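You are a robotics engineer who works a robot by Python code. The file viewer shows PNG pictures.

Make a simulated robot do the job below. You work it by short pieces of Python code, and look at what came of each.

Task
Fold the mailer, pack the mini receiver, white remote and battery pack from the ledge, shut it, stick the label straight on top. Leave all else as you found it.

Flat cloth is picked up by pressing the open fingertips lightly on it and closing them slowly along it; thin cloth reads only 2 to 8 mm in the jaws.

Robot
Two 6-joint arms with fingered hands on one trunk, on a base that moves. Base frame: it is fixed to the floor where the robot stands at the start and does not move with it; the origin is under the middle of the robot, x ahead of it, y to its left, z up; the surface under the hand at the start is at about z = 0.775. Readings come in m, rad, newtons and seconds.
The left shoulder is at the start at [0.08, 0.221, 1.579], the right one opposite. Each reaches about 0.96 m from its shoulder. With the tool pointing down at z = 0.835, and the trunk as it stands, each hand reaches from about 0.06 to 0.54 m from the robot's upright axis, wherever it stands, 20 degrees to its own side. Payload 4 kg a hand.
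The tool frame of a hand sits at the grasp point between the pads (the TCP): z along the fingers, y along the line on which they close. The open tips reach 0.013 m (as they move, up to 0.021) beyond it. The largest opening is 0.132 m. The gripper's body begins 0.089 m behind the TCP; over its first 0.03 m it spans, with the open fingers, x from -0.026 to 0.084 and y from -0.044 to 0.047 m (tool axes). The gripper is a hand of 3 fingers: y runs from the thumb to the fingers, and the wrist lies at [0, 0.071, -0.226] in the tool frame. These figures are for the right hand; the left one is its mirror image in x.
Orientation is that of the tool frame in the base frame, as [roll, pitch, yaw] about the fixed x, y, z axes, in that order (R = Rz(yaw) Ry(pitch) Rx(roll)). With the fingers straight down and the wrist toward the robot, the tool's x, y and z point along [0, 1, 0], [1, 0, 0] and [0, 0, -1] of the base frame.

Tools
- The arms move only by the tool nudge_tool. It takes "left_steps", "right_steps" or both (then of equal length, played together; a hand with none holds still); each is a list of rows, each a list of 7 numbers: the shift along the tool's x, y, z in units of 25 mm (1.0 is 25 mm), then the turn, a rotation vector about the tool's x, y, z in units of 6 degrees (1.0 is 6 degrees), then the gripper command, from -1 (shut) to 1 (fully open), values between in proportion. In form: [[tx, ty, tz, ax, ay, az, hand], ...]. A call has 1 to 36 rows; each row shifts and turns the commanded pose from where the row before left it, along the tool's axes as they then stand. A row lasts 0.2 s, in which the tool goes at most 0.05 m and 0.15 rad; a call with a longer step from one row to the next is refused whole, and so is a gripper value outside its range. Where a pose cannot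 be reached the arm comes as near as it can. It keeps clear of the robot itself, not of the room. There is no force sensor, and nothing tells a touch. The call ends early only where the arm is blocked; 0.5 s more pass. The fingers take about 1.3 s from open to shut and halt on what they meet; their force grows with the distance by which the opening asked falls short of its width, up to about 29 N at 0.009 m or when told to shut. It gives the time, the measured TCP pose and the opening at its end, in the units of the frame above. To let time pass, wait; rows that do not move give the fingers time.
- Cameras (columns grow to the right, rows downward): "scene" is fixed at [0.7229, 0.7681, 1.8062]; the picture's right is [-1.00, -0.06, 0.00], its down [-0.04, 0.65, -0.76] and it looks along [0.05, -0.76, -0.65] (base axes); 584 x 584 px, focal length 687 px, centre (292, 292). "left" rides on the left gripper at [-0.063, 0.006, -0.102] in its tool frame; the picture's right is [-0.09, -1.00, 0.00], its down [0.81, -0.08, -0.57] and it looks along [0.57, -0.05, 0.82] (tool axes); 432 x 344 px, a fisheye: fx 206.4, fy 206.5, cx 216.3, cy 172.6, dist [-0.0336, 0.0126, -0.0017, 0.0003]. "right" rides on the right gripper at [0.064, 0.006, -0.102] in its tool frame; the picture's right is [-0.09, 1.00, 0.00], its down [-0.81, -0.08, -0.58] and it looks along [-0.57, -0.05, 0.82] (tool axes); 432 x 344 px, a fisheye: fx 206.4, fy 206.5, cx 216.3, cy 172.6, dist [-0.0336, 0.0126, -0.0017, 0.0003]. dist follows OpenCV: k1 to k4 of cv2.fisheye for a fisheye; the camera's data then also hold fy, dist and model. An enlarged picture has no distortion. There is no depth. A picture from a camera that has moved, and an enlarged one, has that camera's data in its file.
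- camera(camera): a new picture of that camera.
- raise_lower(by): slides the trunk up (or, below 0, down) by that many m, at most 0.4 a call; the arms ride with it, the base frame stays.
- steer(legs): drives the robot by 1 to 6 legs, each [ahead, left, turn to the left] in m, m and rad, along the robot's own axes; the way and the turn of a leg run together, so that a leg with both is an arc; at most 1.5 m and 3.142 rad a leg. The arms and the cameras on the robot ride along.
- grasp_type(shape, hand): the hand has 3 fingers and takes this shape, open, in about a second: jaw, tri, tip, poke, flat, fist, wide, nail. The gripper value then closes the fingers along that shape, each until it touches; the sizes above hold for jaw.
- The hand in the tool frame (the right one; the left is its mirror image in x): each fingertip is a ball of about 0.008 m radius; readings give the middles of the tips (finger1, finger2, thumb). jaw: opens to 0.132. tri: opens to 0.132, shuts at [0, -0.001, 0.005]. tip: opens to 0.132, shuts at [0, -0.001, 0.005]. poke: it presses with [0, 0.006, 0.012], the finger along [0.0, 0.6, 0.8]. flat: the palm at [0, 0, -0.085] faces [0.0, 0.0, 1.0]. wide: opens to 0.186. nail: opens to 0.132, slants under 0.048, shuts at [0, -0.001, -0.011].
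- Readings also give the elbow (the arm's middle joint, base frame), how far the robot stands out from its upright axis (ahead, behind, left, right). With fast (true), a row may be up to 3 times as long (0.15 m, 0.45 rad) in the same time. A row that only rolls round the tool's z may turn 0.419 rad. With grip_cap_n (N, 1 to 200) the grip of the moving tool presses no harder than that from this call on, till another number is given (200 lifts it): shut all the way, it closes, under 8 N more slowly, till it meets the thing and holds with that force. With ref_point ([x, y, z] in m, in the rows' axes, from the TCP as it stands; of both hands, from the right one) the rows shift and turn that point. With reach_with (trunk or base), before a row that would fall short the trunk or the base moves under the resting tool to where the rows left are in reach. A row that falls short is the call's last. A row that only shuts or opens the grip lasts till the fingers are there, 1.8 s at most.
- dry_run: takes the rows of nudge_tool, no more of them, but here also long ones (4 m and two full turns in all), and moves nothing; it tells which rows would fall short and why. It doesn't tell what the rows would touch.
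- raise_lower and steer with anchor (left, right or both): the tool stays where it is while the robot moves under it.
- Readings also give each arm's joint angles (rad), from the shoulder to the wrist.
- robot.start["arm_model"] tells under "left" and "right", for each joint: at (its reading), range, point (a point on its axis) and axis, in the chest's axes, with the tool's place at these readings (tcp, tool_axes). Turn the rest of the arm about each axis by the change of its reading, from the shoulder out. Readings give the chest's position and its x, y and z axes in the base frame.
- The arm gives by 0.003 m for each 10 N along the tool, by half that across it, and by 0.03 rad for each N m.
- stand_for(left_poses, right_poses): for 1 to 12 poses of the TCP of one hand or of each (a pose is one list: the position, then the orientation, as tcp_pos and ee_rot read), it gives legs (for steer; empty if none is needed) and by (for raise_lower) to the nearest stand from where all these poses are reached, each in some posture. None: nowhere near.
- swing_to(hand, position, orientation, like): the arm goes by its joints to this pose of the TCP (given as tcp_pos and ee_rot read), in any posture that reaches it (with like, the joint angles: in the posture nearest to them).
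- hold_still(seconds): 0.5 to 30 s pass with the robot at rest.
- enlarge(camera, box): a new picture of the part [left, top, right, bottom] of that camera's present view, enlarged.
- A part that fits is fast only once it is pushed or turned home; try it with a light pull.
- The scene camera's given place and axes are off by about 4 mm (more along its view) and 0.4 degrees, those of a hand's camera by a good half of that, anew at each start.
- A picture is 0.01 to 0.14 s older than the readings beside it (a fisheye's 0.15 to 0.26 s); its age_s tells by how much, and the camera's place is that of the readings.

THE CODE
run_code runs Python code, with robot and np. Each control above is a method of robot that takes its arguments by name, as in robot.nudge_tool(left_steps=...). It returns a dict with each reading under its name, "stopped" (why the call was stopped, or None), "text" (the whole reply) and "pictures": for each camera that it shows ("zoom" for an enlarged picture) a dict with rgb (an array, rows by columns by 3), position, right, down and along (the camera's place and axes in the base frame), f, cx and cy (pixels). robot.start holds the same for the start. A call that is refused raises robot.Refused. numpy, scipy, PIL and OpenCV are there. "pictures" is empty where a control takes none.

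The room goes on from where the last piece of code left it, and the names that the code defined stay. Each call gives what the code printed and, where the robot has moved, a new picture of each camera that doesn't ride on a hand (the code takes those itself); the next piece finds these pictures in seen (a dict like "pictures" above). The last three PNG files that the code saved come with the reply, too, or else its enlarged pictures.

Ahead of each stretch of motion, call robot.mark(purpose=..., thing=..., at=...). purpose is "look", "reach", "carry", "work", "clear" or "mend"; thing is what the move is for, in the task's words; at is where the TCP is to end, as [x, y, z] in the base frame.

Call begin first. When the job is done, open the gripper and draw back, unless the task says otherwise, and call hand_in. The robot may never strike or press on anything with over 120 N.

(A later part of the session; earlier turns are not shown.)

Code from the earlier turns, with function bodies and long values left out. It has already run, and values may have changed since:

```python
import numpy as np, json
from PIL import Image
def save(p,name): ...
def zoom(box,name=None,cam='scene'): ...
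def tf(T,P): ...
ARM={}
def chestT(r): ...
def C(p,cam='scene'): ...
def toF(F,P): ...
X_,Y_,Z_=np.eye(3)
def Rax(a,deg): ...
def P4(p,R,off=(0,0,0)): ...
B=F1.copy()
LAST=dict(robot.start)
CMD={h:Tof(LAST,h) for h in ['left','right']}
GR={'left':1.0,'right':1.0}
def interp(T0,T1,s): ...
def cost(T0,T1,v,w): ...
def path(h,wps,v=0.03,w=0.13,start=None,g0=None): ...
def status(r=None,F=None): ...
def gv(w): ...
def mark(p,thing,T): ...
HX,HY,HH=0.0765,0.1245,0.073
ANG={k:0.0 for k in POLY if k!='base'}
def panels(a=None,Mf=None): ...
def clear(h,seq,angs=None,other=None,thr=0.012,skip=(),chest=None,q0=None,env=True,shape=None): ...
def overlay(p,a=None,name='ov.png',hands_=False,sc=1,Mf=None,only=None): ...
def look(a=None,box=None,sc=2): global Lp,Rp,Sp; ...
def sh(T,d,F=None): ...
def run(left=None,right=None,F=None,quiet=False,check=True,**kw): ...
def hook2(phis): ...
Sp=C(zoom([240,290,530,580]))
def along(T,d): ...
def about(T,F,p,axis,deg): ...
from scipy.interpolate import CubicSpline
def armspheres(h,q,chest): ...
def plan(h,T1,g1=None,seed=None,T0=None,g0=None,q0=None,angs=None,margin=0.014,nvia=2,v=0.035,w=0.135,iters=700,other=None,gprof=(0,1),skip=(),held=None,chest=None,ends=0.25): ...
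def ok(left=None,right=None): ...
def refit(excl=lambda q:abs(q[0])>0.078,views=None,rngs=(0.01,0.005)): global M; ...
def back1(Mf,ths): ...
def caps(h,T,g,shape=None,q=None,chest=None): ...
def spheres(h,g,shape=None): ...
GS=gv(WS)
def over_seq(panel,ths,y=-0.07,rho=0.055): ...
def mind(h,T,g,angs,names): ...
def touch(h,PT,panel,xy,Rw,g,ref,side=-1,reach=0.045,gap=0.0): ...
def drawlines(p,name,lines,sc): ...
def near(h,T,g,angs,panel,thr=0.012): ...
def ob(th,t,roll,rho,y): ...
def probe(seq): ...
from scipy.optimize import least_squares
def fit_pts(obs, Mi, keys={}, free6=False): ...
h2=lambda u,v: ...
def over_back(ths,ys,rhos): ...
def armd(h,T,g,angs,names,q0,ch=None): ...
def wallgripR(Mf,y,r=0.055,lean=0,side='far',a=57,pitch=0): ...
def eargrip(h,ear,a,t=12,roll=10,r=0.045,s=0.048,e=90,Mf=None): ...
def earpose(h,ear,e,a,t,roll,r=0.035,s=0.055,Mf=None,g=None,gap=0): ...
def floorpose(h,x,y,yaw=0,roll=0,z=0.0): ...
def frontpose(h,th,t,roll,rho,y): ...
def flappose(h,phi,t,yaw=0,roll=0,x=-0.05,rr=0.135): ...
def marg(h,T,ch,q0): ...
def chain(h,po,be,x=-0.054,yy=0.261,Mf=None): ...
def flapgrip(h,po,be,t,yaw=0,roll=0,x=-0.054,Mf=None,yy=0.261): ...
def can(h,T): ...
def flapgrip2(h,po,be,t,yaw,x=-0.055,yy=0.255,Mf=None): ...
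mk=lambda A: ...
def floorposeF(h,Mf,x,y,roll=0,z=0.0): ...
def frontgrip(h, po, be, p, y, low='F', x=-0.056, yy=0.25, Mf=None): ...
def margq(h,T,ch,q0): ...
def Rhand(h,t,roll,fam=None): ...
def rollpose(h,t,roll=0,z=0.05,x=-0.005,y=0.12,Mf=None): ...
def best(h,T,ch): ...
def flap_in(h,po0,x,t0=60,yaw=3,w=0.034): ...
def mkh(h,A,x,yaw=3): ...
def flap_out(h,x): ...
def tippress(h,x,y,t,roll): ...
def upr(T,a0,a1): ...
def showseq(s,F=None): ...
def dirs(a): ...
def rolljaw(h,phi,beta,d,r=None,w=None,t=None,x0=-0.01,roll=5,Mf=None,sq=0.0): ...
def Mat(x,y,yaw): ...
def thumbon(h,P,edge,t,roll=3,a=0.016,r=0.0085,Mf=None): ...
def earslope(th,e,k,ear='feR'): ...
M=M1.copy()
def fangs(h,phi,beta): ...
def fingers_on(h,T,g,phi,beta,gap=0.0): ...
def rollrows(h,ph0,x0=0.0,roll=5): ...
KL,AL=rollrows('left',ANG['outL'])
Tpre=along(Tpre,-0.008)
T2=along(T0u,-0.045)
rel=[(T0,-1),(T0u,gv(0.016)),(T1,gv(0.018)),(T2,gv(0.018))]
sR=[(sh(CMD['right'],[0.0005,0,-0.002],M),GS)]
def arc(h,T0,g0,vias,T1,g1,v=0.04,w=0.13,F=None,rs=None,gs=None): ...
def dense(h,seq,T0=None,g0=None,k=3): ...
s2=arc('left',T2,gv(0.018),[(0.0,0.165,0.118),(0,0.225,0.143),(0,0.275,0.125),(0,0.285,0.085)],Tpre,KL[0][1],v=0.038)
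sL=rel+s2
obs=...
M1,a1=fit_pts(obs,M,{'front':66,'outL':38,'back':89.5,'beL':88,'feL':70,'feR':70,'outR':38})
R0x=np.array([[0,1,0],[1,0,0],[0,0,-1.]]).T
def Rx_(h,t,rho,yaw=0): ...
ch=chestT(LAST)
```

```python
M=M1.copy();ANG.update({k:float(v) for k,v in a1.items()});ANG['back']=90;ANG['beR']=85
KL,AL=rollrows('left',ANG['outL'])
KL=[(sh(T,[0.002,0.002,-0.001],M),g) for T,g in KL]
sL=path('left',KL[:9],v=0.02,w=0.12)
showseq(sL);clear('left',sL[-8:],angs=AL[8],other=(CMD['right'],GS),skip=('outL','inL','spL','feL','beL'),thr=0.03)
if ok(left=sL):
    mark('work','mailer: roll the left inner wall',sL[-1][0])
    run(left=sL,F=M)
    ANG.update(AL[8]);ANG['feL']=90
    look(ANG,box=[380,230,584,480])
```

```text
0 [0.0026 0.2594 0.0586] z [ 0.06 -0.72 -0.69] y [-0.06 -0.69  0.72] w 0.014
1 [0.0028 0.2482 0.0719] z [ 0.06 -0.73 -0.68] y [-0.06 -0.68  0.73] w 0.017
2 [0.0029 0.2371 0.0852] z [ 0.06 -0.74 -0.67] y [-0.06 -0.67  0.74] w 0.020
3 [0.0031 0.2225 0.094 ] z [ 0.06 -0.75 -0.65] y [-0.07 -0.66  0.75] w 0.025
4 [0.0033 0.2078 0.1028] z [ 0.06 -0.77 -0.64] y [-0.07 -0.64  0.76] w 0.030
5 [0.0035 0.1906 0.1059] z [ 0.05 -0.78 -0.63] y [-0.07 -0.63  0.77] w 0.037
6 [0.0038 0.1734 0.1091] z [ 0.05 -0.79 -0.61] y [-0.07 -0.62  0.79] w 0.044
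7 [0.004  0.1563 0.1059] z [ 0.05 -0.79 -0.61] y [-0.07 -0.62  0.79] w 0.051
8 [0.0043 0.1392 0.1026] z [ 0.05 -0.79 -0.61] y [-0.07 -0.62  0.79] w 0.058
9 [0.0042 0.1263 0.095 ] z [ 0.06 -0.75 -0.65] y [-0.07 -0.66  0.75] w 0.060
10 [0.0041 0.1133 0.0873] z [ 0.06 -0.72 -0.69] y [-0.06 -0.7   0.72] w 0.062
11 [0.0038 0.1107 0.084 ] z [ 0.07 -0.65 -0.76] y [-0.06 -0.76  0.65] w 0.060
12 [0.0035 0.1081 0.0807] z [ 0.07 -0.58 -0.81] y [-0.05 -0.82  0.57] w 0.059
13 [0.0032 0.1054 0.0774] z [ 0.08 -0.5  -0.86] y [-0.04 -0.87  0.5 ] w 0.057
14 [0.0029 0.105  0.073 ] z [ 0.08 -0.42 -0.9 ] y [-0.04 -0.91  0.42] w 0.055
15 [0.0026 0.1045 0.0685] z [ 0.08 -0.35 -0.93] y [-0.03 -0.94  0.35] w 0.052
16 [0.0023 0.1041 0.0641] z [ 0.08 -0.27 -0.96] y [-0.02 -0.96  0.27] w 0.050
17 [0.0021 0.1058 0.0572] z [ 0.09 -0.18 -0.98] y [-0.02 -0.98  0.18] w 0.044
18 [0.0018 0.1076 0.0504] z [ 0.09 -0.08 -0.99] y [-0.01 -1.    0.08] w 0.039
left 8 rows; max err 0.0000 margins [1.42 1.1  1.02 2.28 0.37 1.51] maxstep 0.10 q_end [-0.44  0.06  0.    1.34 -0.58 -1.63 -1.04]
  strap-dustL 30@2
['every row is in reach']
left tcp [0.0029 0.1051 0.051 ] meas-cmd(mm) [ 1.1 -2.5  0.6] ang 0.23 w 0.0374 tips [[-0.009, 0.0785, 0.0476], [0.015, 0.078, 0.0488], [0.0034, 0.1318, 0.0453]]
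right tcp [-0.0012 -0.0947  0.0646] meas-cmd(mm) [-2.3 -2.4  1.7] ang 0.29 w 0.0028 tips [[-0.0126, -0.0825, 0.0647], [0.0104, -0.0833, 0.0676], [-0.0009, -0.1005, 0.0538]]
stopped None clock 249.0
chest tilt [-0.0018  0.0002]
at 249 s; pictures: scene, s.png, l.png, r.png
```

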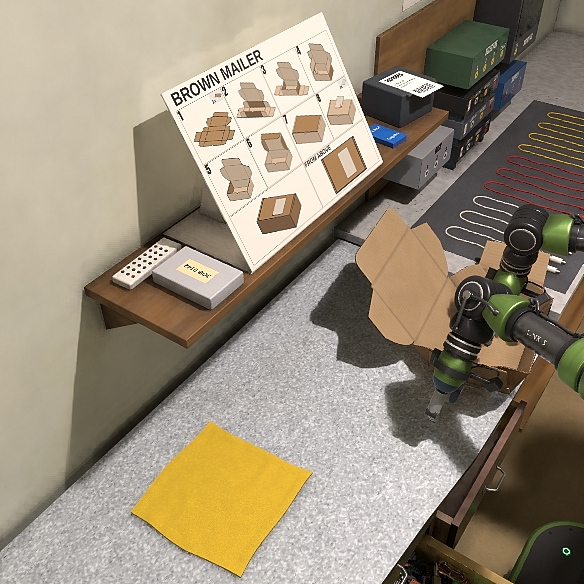

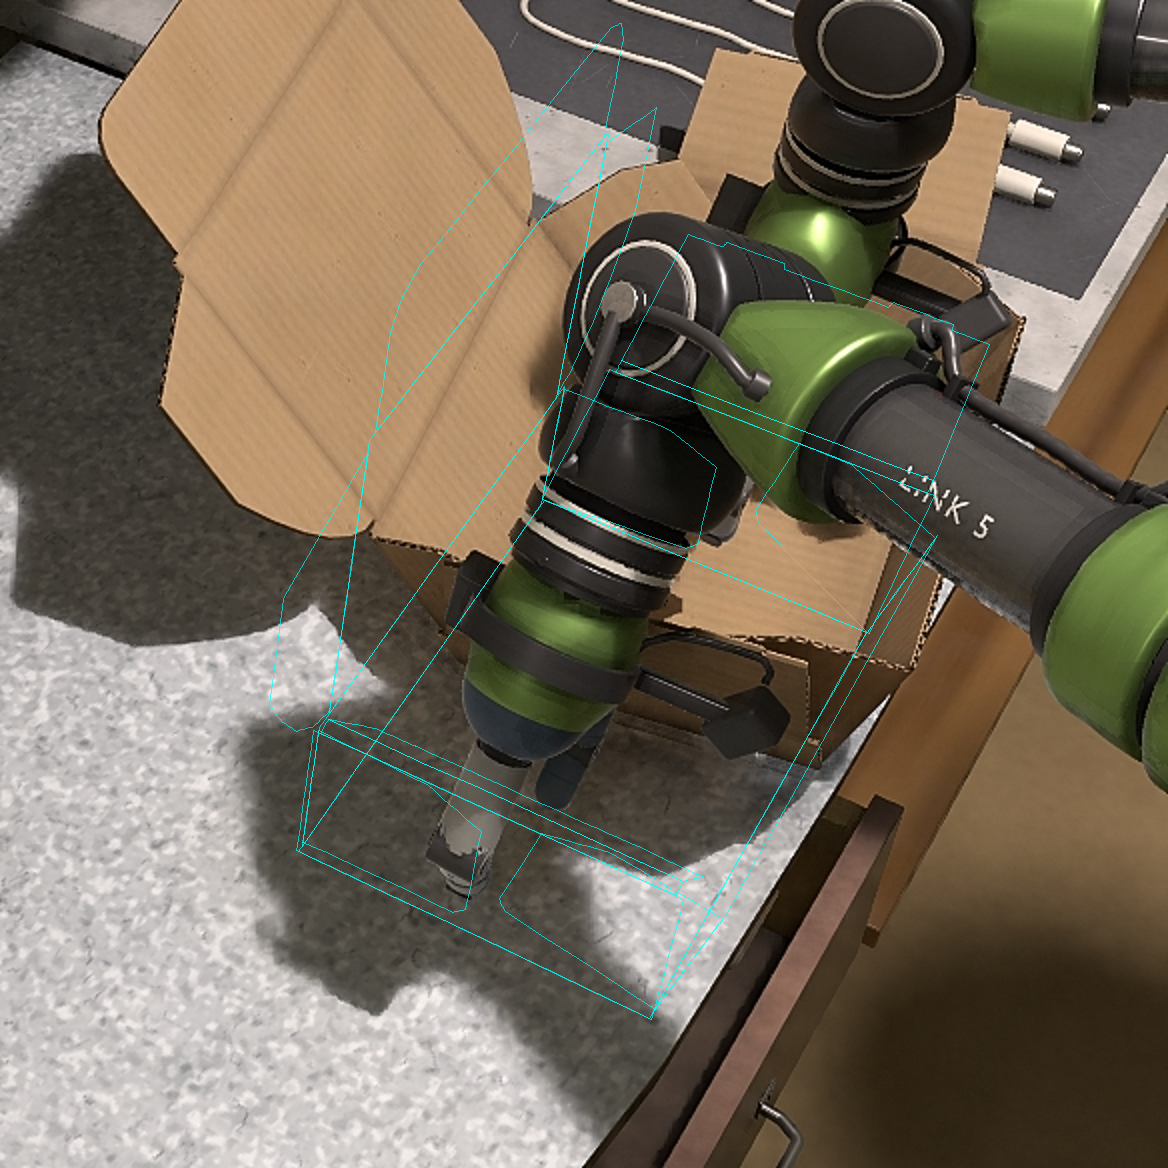

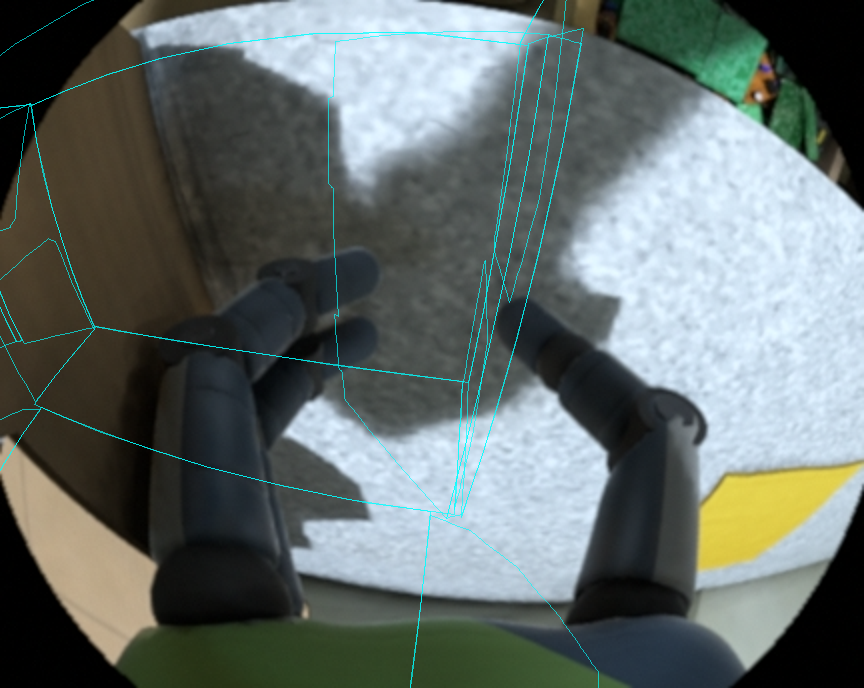

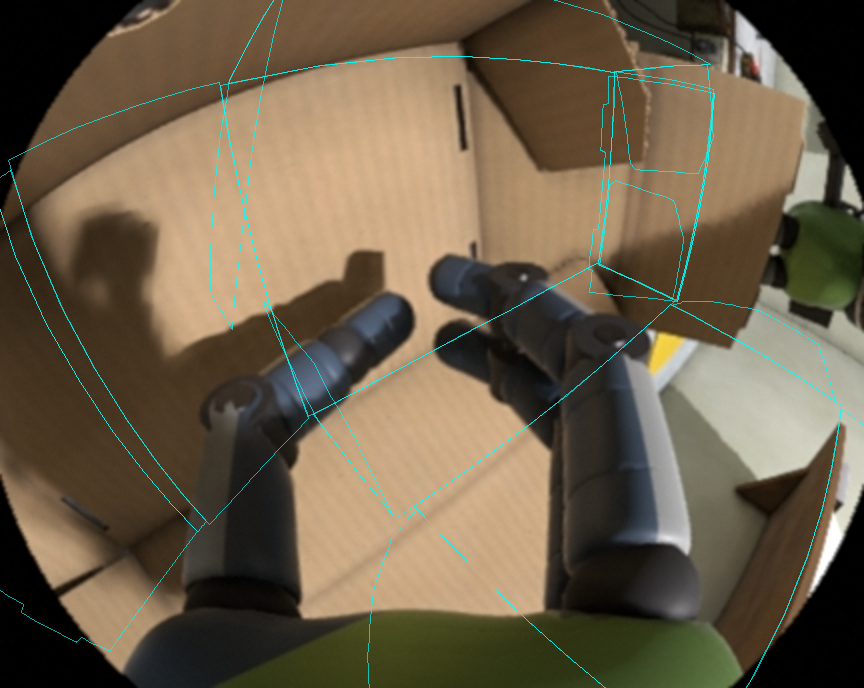

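```python
Sp=C(zoom([340,160,584,420]));save(Sp,'s0.png')
Image.fromarray(Sp['rgb']).resize((1168,1168),Image.BICUBIC).save('s0.png')
Image.fromarray(Rp['rgb']).resize((864,688),Image.BICUBIC).save('r0.png')
Image.fromarray(Lp['rgb']).resize((864,688),Image.BICUBIC).save('l0.png')
```

```text
at 249 s; pictures: s0.png, r0.png, l0.png
```

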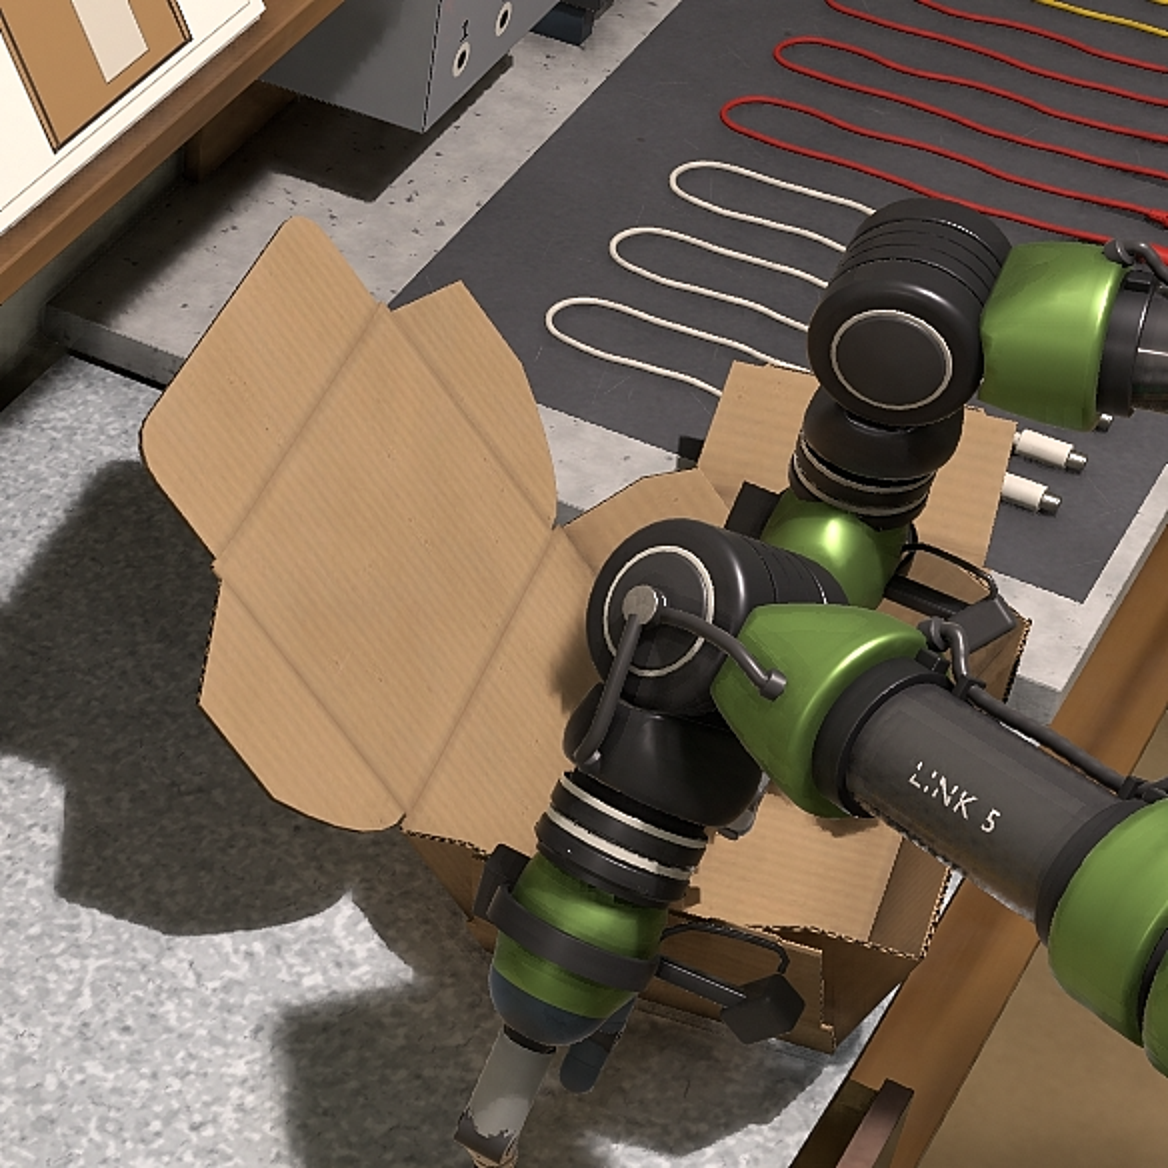

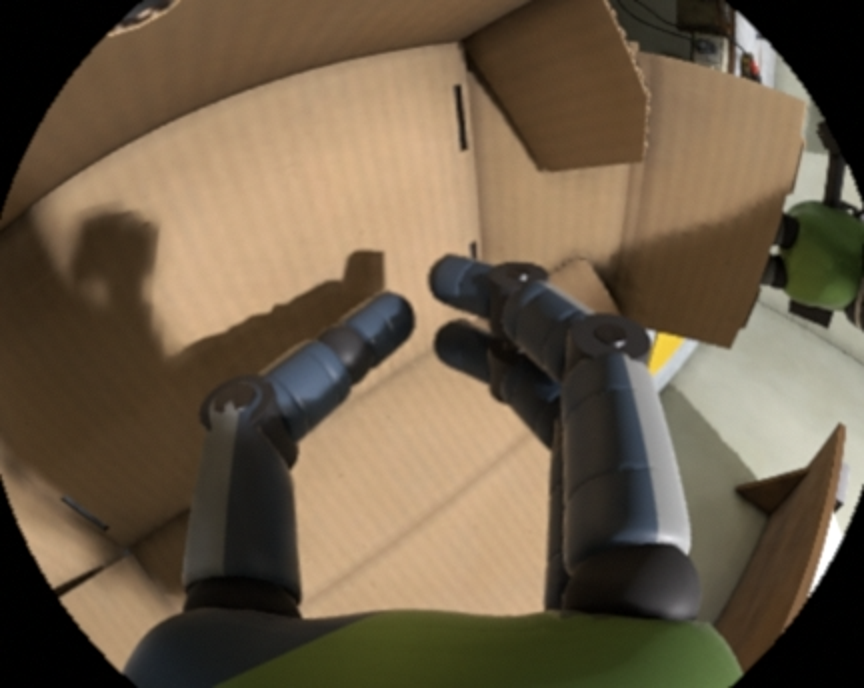

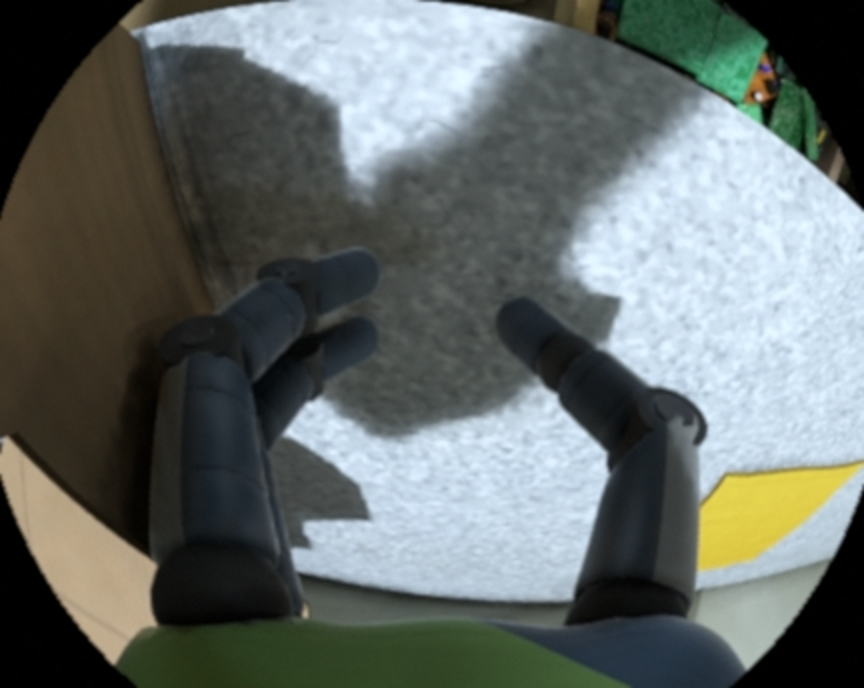

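```python
obs=[(Sp,'back',(0.1495,0.1215,0),h2(403,828)),(Sp,'back',(0.1495,-0.1215,0),h2(563,528)),(Sp,'dustL',(0.27,0.1765),h2(200,705)),(Sp,'dustR',(0.27,-0.1765),h2(460,282)),(Sp,'front',(-0.1495,0.1215,0),h2(923,955)),(Sp,'front',(-0.1495,-0.1215,0),h2(1029,620)),
(Sp,'inR',(0.072,-0.275),h2(735,361)),(Sp,'inR',(-0.072,-0.275),h2(1016,421)),(Sp,'base',(-0.0775,0.1245,-0.001),h2(833,1050)),(Sp,'inL',(-0.072,0.275,0),h2(819,953)),(Sp,'feL',(-0.132,0.1935,0),h2(755,925)),(Sp,'beR',(0.132,-0.1935,0),h2(695,469)),
(Rp,'base',(-0.04,0.117),h2(461,117)),(Rp,'base',(0.04,-0.117),h2(85,513)),(Rp,'base',(-0.0765,0.1215),h2(462,43)),(Rp,'base',(0.0765,-0.1215),h2(128,550)),(Rp,'inL',(-0.072,0.275),h2(804,103)),(Rp,'inL',(0.072,0.275),h2(732,348)),(Rp,'feL',(-0.132,0.1935,0),h2(644,160)),(Rp,'feL',(-0.082,0.192),h2(540,170)),(Rp,'outL',(-0.0775,0.198),h2(638,52)),(Rp,'beL',(0.082,0.192),h2(580,259))]
ANG.update(spL=8,spR=1)
M1,a1=fit_pts(obs,Mat(-0.085,-0.26,0),{'front':75,'outL':60,'inL':10,'back':46,'beL':70,'feL':75,'beR':66,'outR':40},True)
for p,n in ((Sp,'s.png'),(Lp,'l.png'),(Rp,'r.png')): overlay(p,a1,n,sc=2,Mf=M1)
print(toF(B,tf(M1,np.array([[HX,HY,0],[HX,-HY,0],[-HX,-HY,0],[-HX,HY,0]]))));status(F=M1)
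```

```text
res [[-2.2, 0.4], [-3.3, -1.7], [0.0, -2.0], [-0.6, -0.5], [-0.9, 0.9], [0.3, -0.6], [-3.9, -0.2], [-0.1, 0.4], [-1.4, 2.0], [-0.2, 0.5], [-5.4, -5.1], [0.7, -0.6], [-0.4, -1.1], [-2.5, -0.5], [-1.3, -4.0], [-2.8, -1.3], [2.4, -3.4], [-1.3, 1.1], [0.9, -0.3], [2.0, 0.4], [0.3, -6.6], [-0.6, -1.2]] (array([-0.08  , -0.2823,  0.0049]), np.float64(8.11)) [0.0054 0.003  0.0559] {'front': np.float64(67.1), 'outL': np.float64(51.3), 'inL': np.float64(9.1), 'back': np.float64(50.7), 'beL': np.float64(66.5), 'feL': np.float64(77.1), 'beR': np.float64(56.3), 'outR': np.float64(34.7)}
[[-0.0219 -0.1483  0.001 ]
 [ 0.0131 -0.3948  0.0003]
 [-0.1381 -0.4164  0.0088]
 [-0.1732 -0.1699  0.0096]]
left tcp [0.0257 0.2445 0.0464] meas-cmd(mm) [ 0.8 -2.6  0.6] ang 0.23 w 0.0374 tips [[0.0108, 0.2196, 0.0422], [0.0345, 0.2162, 0.0447], [0.0297, 0.271, 0.0408]]
right tcp [-0.0036  0.0468  0.0589] meas-cmd(mm) [-2.7 -2.1  1.5] ang 0.29 w 0.0028 tips [[-0.0134, 0.0604, 0.0584], [0.0092, 0.0567, 0.0626], [-0.0034, 0.041, 0.0481]]
stopped None clock 249.0
at 249 s; pictures: s.png, l.png, r.png
```

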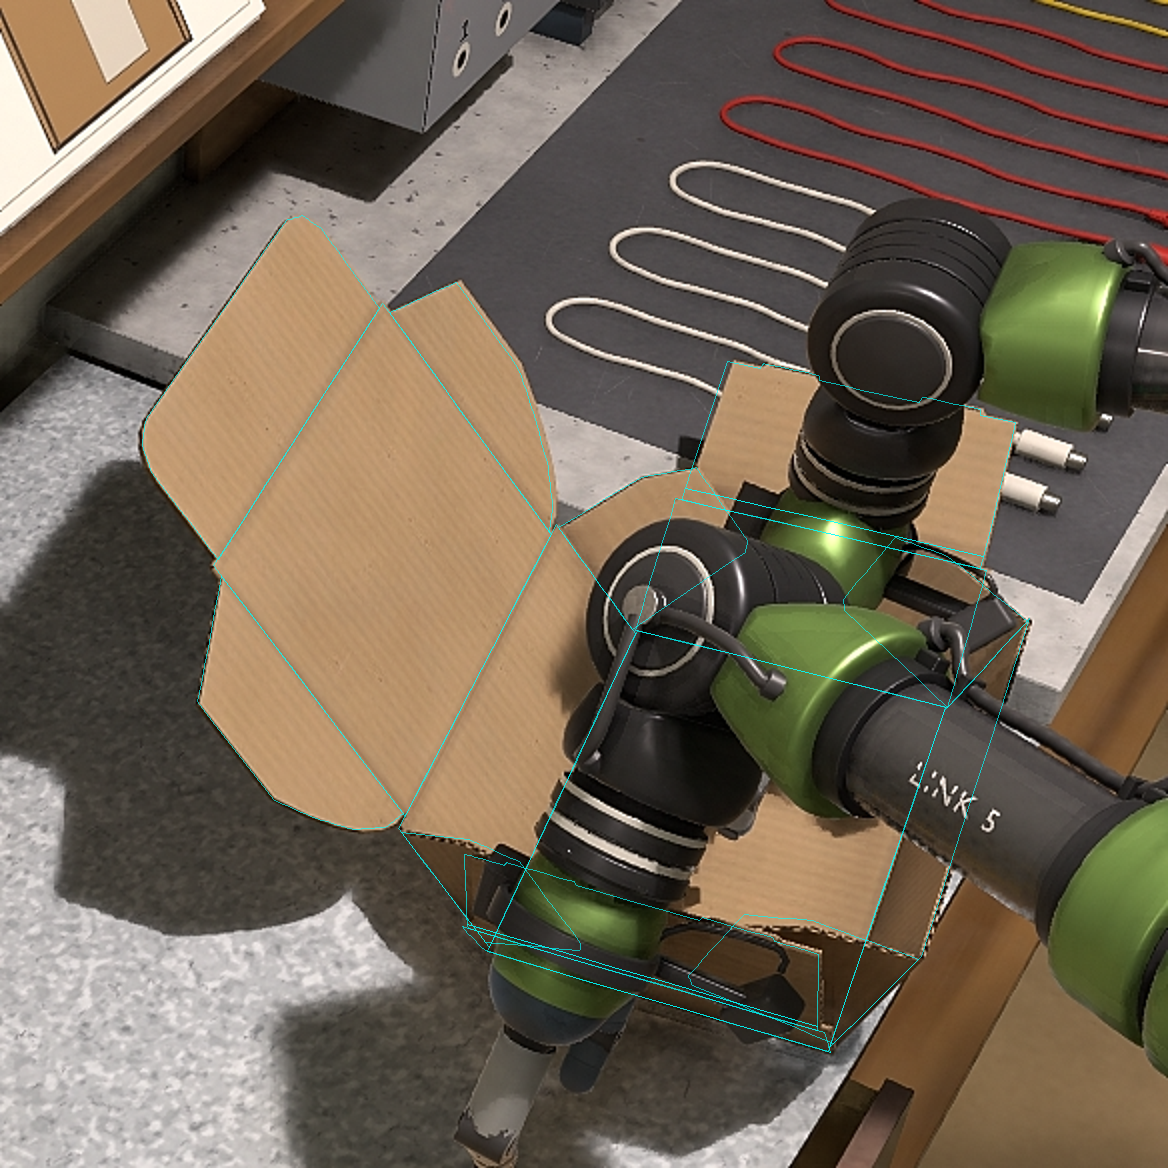

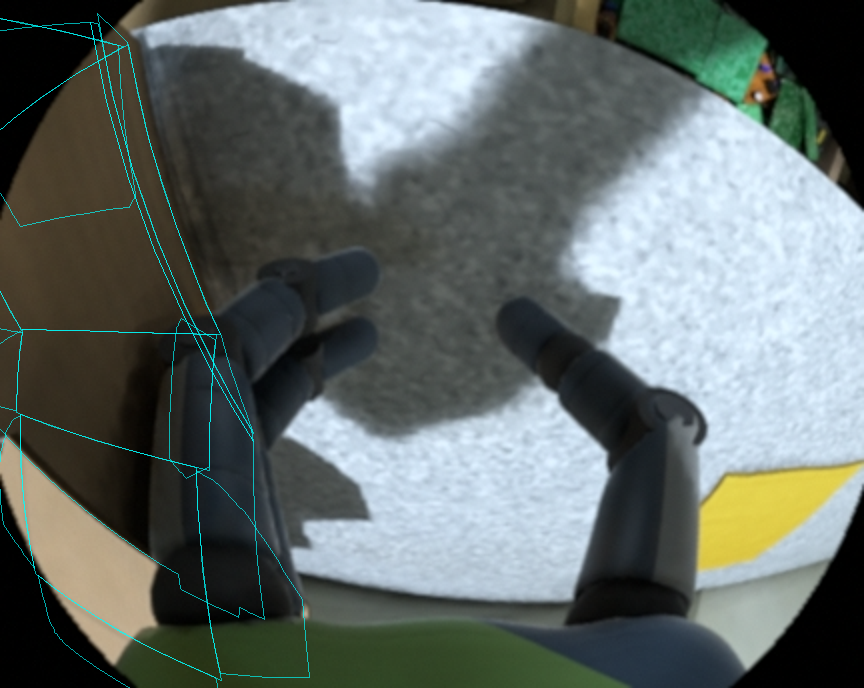

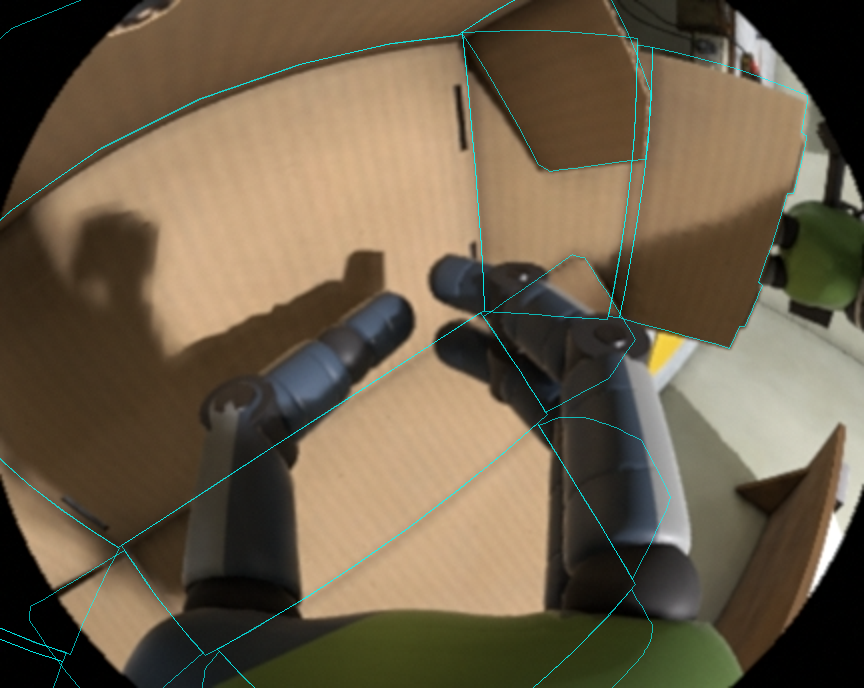

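```python
M=M1.copy();ANG.update({k:float(v) for k,v in a1.items()});ANG.update(feR=70,inR=0)
M2=Mat(-0.088,-0.145,0);ch=chestT(LAST)
def frontpinch(h,th,y,t,rho,r=0.054,Mf=None,yaw=0):
    Mf=M if Mf is None else Mf;P=tf(panels({'front':th},Mf)['front'],[-HX-r,y,0]);return P4(P,Mf[:3,:3]@Rx_(h,t,rho,yaw),[0,0,0.004])
def hh(h,Pt,Pf,t,Mf=None):
    """thumb centre Pt and outer finger centre Pf (box frame); lean t"""
    Mf=M if Mf is None else Mf;Pt=np.array(Pt);Pf=np.array(Pf);xo=0.012 if h=='left' else -0.012
    w=np.sqrt(((Pf-Pt)**2).sum()-0.012**2)-0.0175
    def f(x): return Rx_(h,t,x[0],x[1])@np.array([xo,w+0.0175,0.0007])-(Pf-Pt)
    x=least_squares(f,[15,0]).x
    return Mf@P4(Pt,Rx_(h,t,x[0],x[1]),[0,-w/2-0.0095,0.0043]),gv(w),x,w
print(Rx_('right',15,15).round(2))
for t in (0,15,25):
  for rho in (15,23):
    print(t,rho,[(marg('right',T,ch,LAST['right_joint angles']),can('right',T)) for T in (frontpinch('right',67,-0.088,t,rho),frontpinch('right',67,-0.088,t,rho,Mf=M2))])
for t in (10,20,30):
    T,g,x,w=hh('right',[-0.085,-0.092,0.05],[0.038,-0.1185,0.0765],t,M2);print(t,x.round(1),round(w,3),marg('right',T,ch,LAST['right_joint angles']),can('right',T))
    Mk=M;M=M2;print({k:round(v*1000) for k,v in mind('right',T,g,{'front':90,'back':90,'feR':90,'beR':90,'outR':42},['feR','beR','outR','inR','front','lid','dustR','tuck']).items()});M=Mk
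print(LAST['right_joint angles'],ARM['right']['rng'])
```

```text
[[-0.07  0.97  0.25]
 [ 0.97  0.    0.26]
 [ 0.25  0.26 -0.93]]
0 15 [('0.05(J6)', 'ok'), ('0.16(J6)', 'ok')]
0 23 [('0.19(J6)', 'ok'), ('0.30(J6)', 'ok')]
15 15 [('0.00(J6)', 'ok'), ('0.19(J6)', 'ok')]
15 23 [('0.13(J6)', 'ok'), ('0.35(J6)', 'ok')]
25 15 [('X9', 'J5'), ('0.19(J6)', 'ok')]
25 23 [('0.08(J6)', 'ok'), ('0.33(J6)', 'ok')]
10 [13.2 -6.8] 0.111 0.12(J6) ok
{'feR': 20, 'beR': 0, 'outR': 51, 'inR': 61, 'front': 1, 'lid': 25, 'dustR': 27, 'tuck': 35, 'table': 42}
20 [14.1 -7.1] 0.111 0.15(J6) ok
{'feR': 18, 'beR': 0, 'outR': 51, 'inR': 61, 'front': 1, 'lid': 26, 'dustR': 27, 'tuck': 58, 'table': 41}
30 [14.9 -7.6] 0.111 0.16(J6) ok
{'feR': 14, 'beR': 0, 'outR': 51, 'inR': 57, 'front': 1, 'lid': 27, 'dustR': 27, 'tuck': 84, 'table': 41}
[-0.112, -0.023, 0.0, 1.463, -0.042, -1.388, -1.478] [[-1.8675  1.8675]
 [-1.1519  2.1642]
 [ 0.      0.    ]
 [ 0.225   2.5656]
 [-2.8623  2.8623]
 [-2.0071  2.0071]
 [-3.002   3.002 ]]
at 249 s; pictures: scene
```

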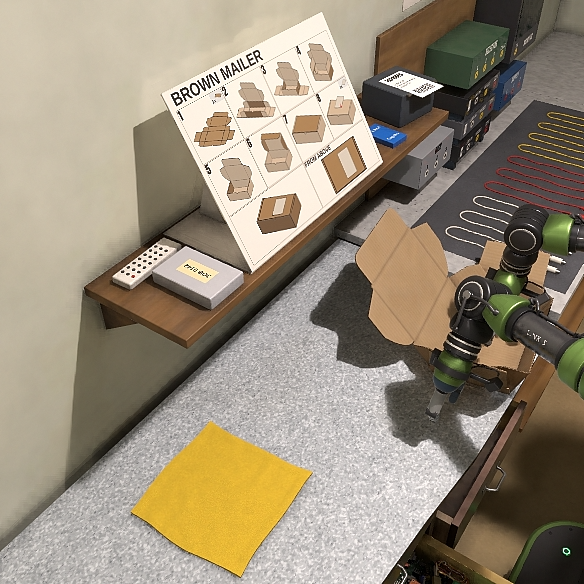

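```python
TgL=eargrip('left','beL',48,t=5,roll=-18,r=.042,s=.049,Mf=M2);Twait=along(sh(TgL,[0,0.011,0],M2),-0.095);print(toF(B,Twait[:3,3]),toF(B,CMD['left'][:3,3]))
sL=arc('left',CMD['left'],GR['left'],[(-0.083,0.0,0.072),(-0.055,0.012,0.125)],Twait,gv(0.05),F=B,v=0.03)
Tp=frontpinch('right',67,-0.088,12,25);Tpre=along(Tp,-0.042)
sR=plan('right',Tpre,gv(0.04),margin=0.018,iters=500,v=0.03,other=(CMD['left'],GR['left']),nvia=1,gprof=(0.3,1))
showseq(sR)
aa={'outL':46,'spL':4,'inL':4}
clear('left',dense('left',sL)[3:],angs=aa,thr=0.02);clear('right',dense('right',sR),other=dense('left',sL),thr=0.025);ok(left=sL,right=sR)
```

```text
[ 0.0107 -0.0039  0.1573] [-0.0877 -0.0339  0.0499]
plan right len 0.207 viol 0.0000 lim 0.000 mind [41, 46, 51, 51, 45, 39, 35, 33, 32, 33, 33, 32, 31, 28, 25, 23, 21, 19, 18, 18, 19, 20, 22, 24, 25, 27]
0 [-0.0084  0.0406  0.0663] z [ 0.21  0.58 -0.79] y [0.15 0.77 0.62] w 0.004
1 [-0.0167  0.0315  0.075 ] z [ 0.25  0.56 -0.79] y [0.26 0.75 0.61] w 0.004
2 [-0.0258  0.0215  0.0835] z [ 0.29  0.52 -0.8 ] y [0.37 0.71 0.6 ] w 0.004
3 [-0.0358  0.0105  0.0917] z [ 0.32  0.48 -0.82] y [0.48 0.66 0.58] w 0.004
4 [-0.0467 -0.0013  0.0993] z [ 0.35  0.43 -0.83] y [0.57 0.6  0.56] w 0.005
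5 [-0.0584 -0.014   0.106 ] z [ 0.38  0.38 -0.84] y [0.66 0.53 0.53] w 0.009
6 [-0.0708 -0.0278  0.1112] z [ 0.39  0.33 -0.86] y [0.74 0.45 0.51] w 0.013
7 [-0.0834 -0.0429  0.1135] z [ 0.4   0.28 -0.87] y [0.8  0.35 0.48] w 0.018
8 [-0.0954 -0.0599  0.1112] z [ 0.4   0.24 -0.88] y [0.86 0.24 0.46] w 0.024
9 [-0.1064 -0.0785  0.1031] z [ 0.41  0.22 -0.89] y [0.89 0.12 0.44] w 0.032
10 [-0.1166 -0.0976  0.0905] z [ 0.41  0.21 -0.89] y [0.91 0.   0.42] w 0.040
left 18 rows; max err 0.0000 margins [1.51 1.22 0.76 2.29 0.08 1.5 ] maxstep 0.07 q_end [-0.25  0.52  0.    0.98 -0.55 -1.91 -1.5 ]
  f1-inL -2@0; f2-inL -1@0; ftip-inL 16@6
right 33 rows; max err 0.0000 margins [1.57 0.9  0.69 2.79 0.07 1.57] maxstep 0.04 q_end [ 0.3  -0.25  0.    1.81  0.01 -1.93 -0.56]
  nail-front 17@27; ttip-front 22@28; nail-feR 22@32; ftip-feR 23@32
['every row is in reach']
at 249 s; pictures: scene
```

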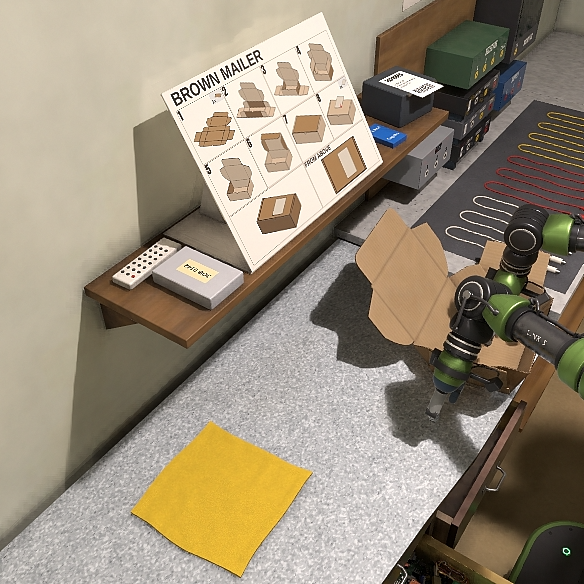

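```python
mark('mend','mailer: reach for the front wall to draw it back',Tp)
run(left=sL,right=sR,F=M)
ANG.update(aa)
look(ANG,box=[340,160,584,420])
```

```text
left tcp [0.1208 0.261  0.1581] meas-cmd(mm) [ 0.5 -2.4 -0.5] ang 0.42 w 0.0494 tips [[0.1041, 0.2287, 0.1584], [0.1272, 0.2267, 0.1527], [0.1241, 0.2944, 0.1513]]
right tcp [-0.1193 -0.0985  0.0925] meas-cmd(mm) [-2.7 -0.9  2. ] ang 0.40 w 0.0368 tips [[-0.0929, -0.0853, 0.101], [-0.0909, -0.1091, 0.0981], [-0.1423, -0.0976, 0.0764]]
stopped None clock 252.8
chest tilt [-0.002   0.0004]
at 253 s; pictures: scene, s.png, l.png, r.png
```

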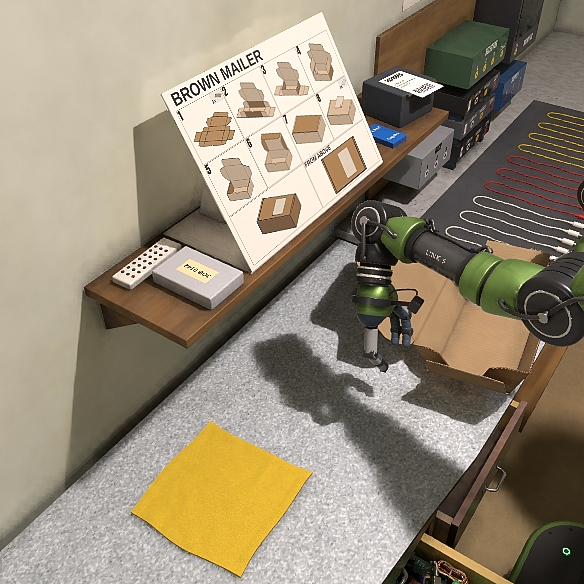

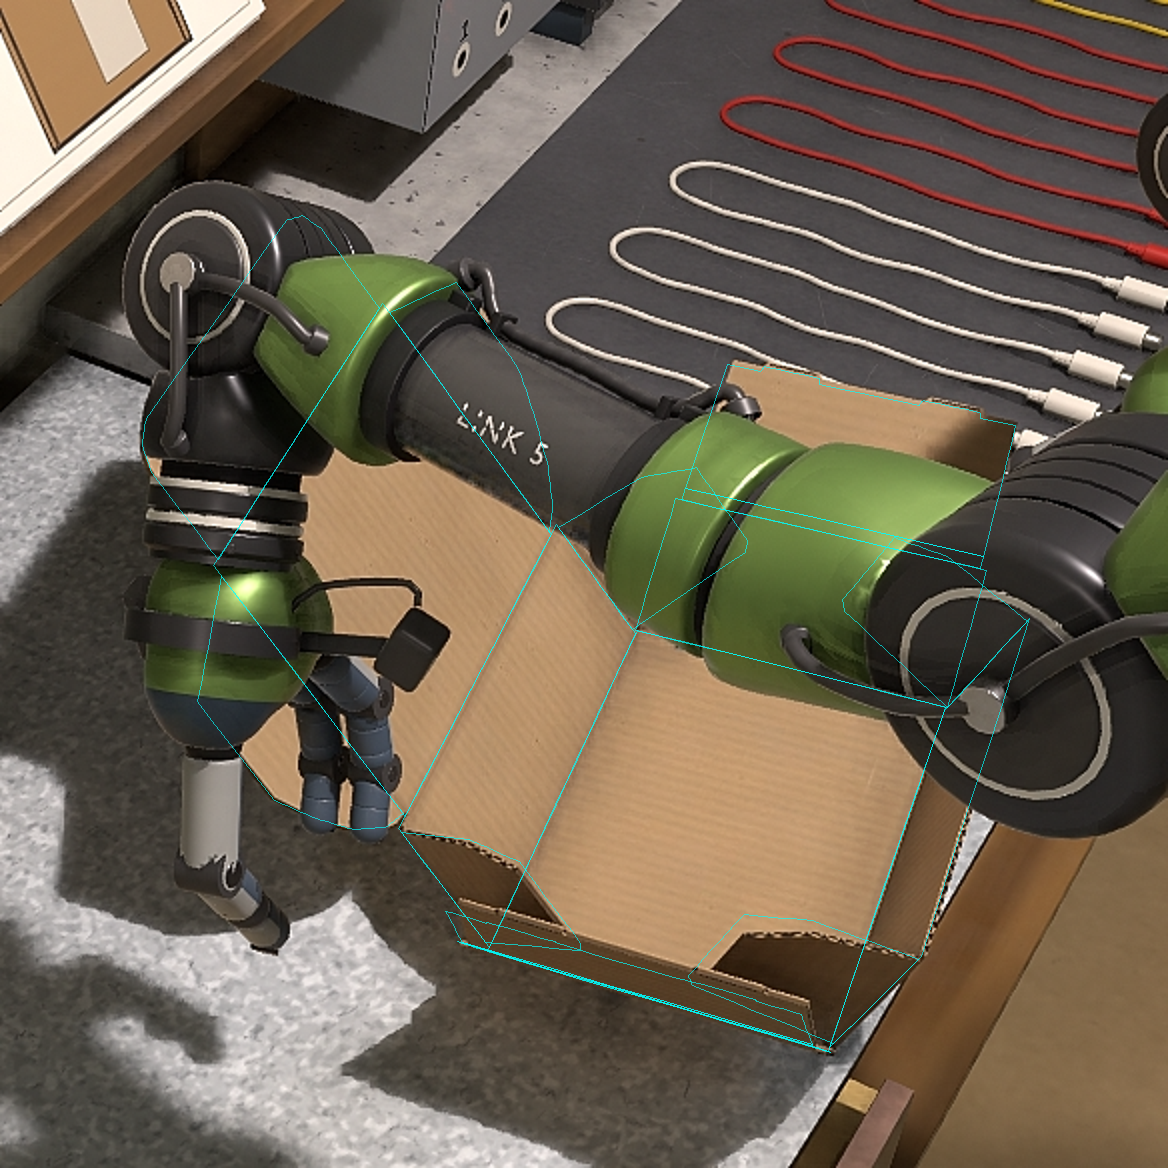

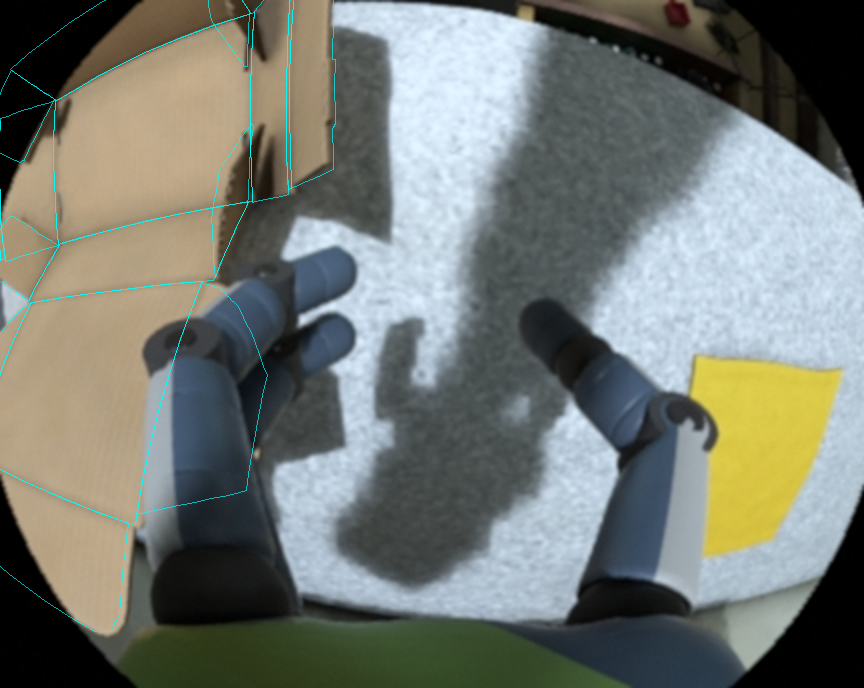

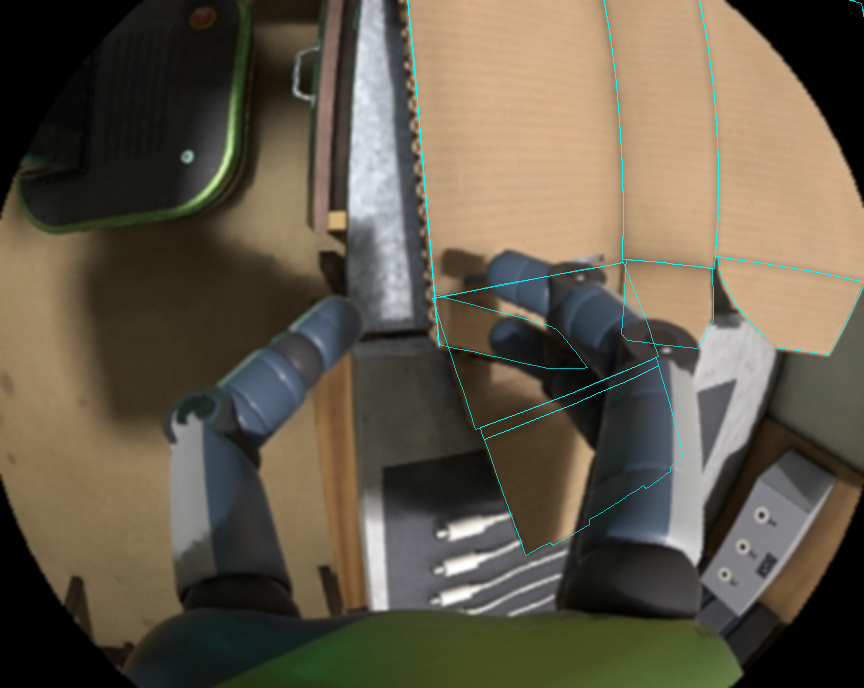

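```python
Tp2=sh(Tp,[0.001,0.001,-0.001],M)
sR=[(along(Tp2,-0.024),gv(0.036)),(along(Tp2,-0.008),gv(0.028)),(Tp2,gv(0.016)),(Tp2,-1)]
mark('mend','mailer: pinch the front wall',Tp2)
run(right=sR,F=M,grip_cap_n=15)
ANG.update(outL=47.5,spL=5,inL=5,feL=68)
look(ANG,box=[340,160,584,420])
```

```text
left tcp [0.1207 0.2611 0.1582] meas-cmd(mm) [ 0.3 -2.3 -0.4] ang 0.42 w 0.0494 tips [[0.1039, 0.2288, 0.1585], [0.1271, 0.2267, 0.1528], [0.124, 0.2945, 0.1514]]
right tcp [-0.099  -0.091   0.0544] meas-cmd(mm) [-0.8 -3.1  2.2] ang 0.40 w 0.0009 tips [[-0.0926, -0.078, 0.0554], [-0.0886, -0.1019, 0.0505], [-0.1049, -0.0905, 0.048]]
stopped None clock 255.2
chest tilt [-0.0022  0.0004]
at 255 s; pictures: scene, s.png, l.png, r.png
```

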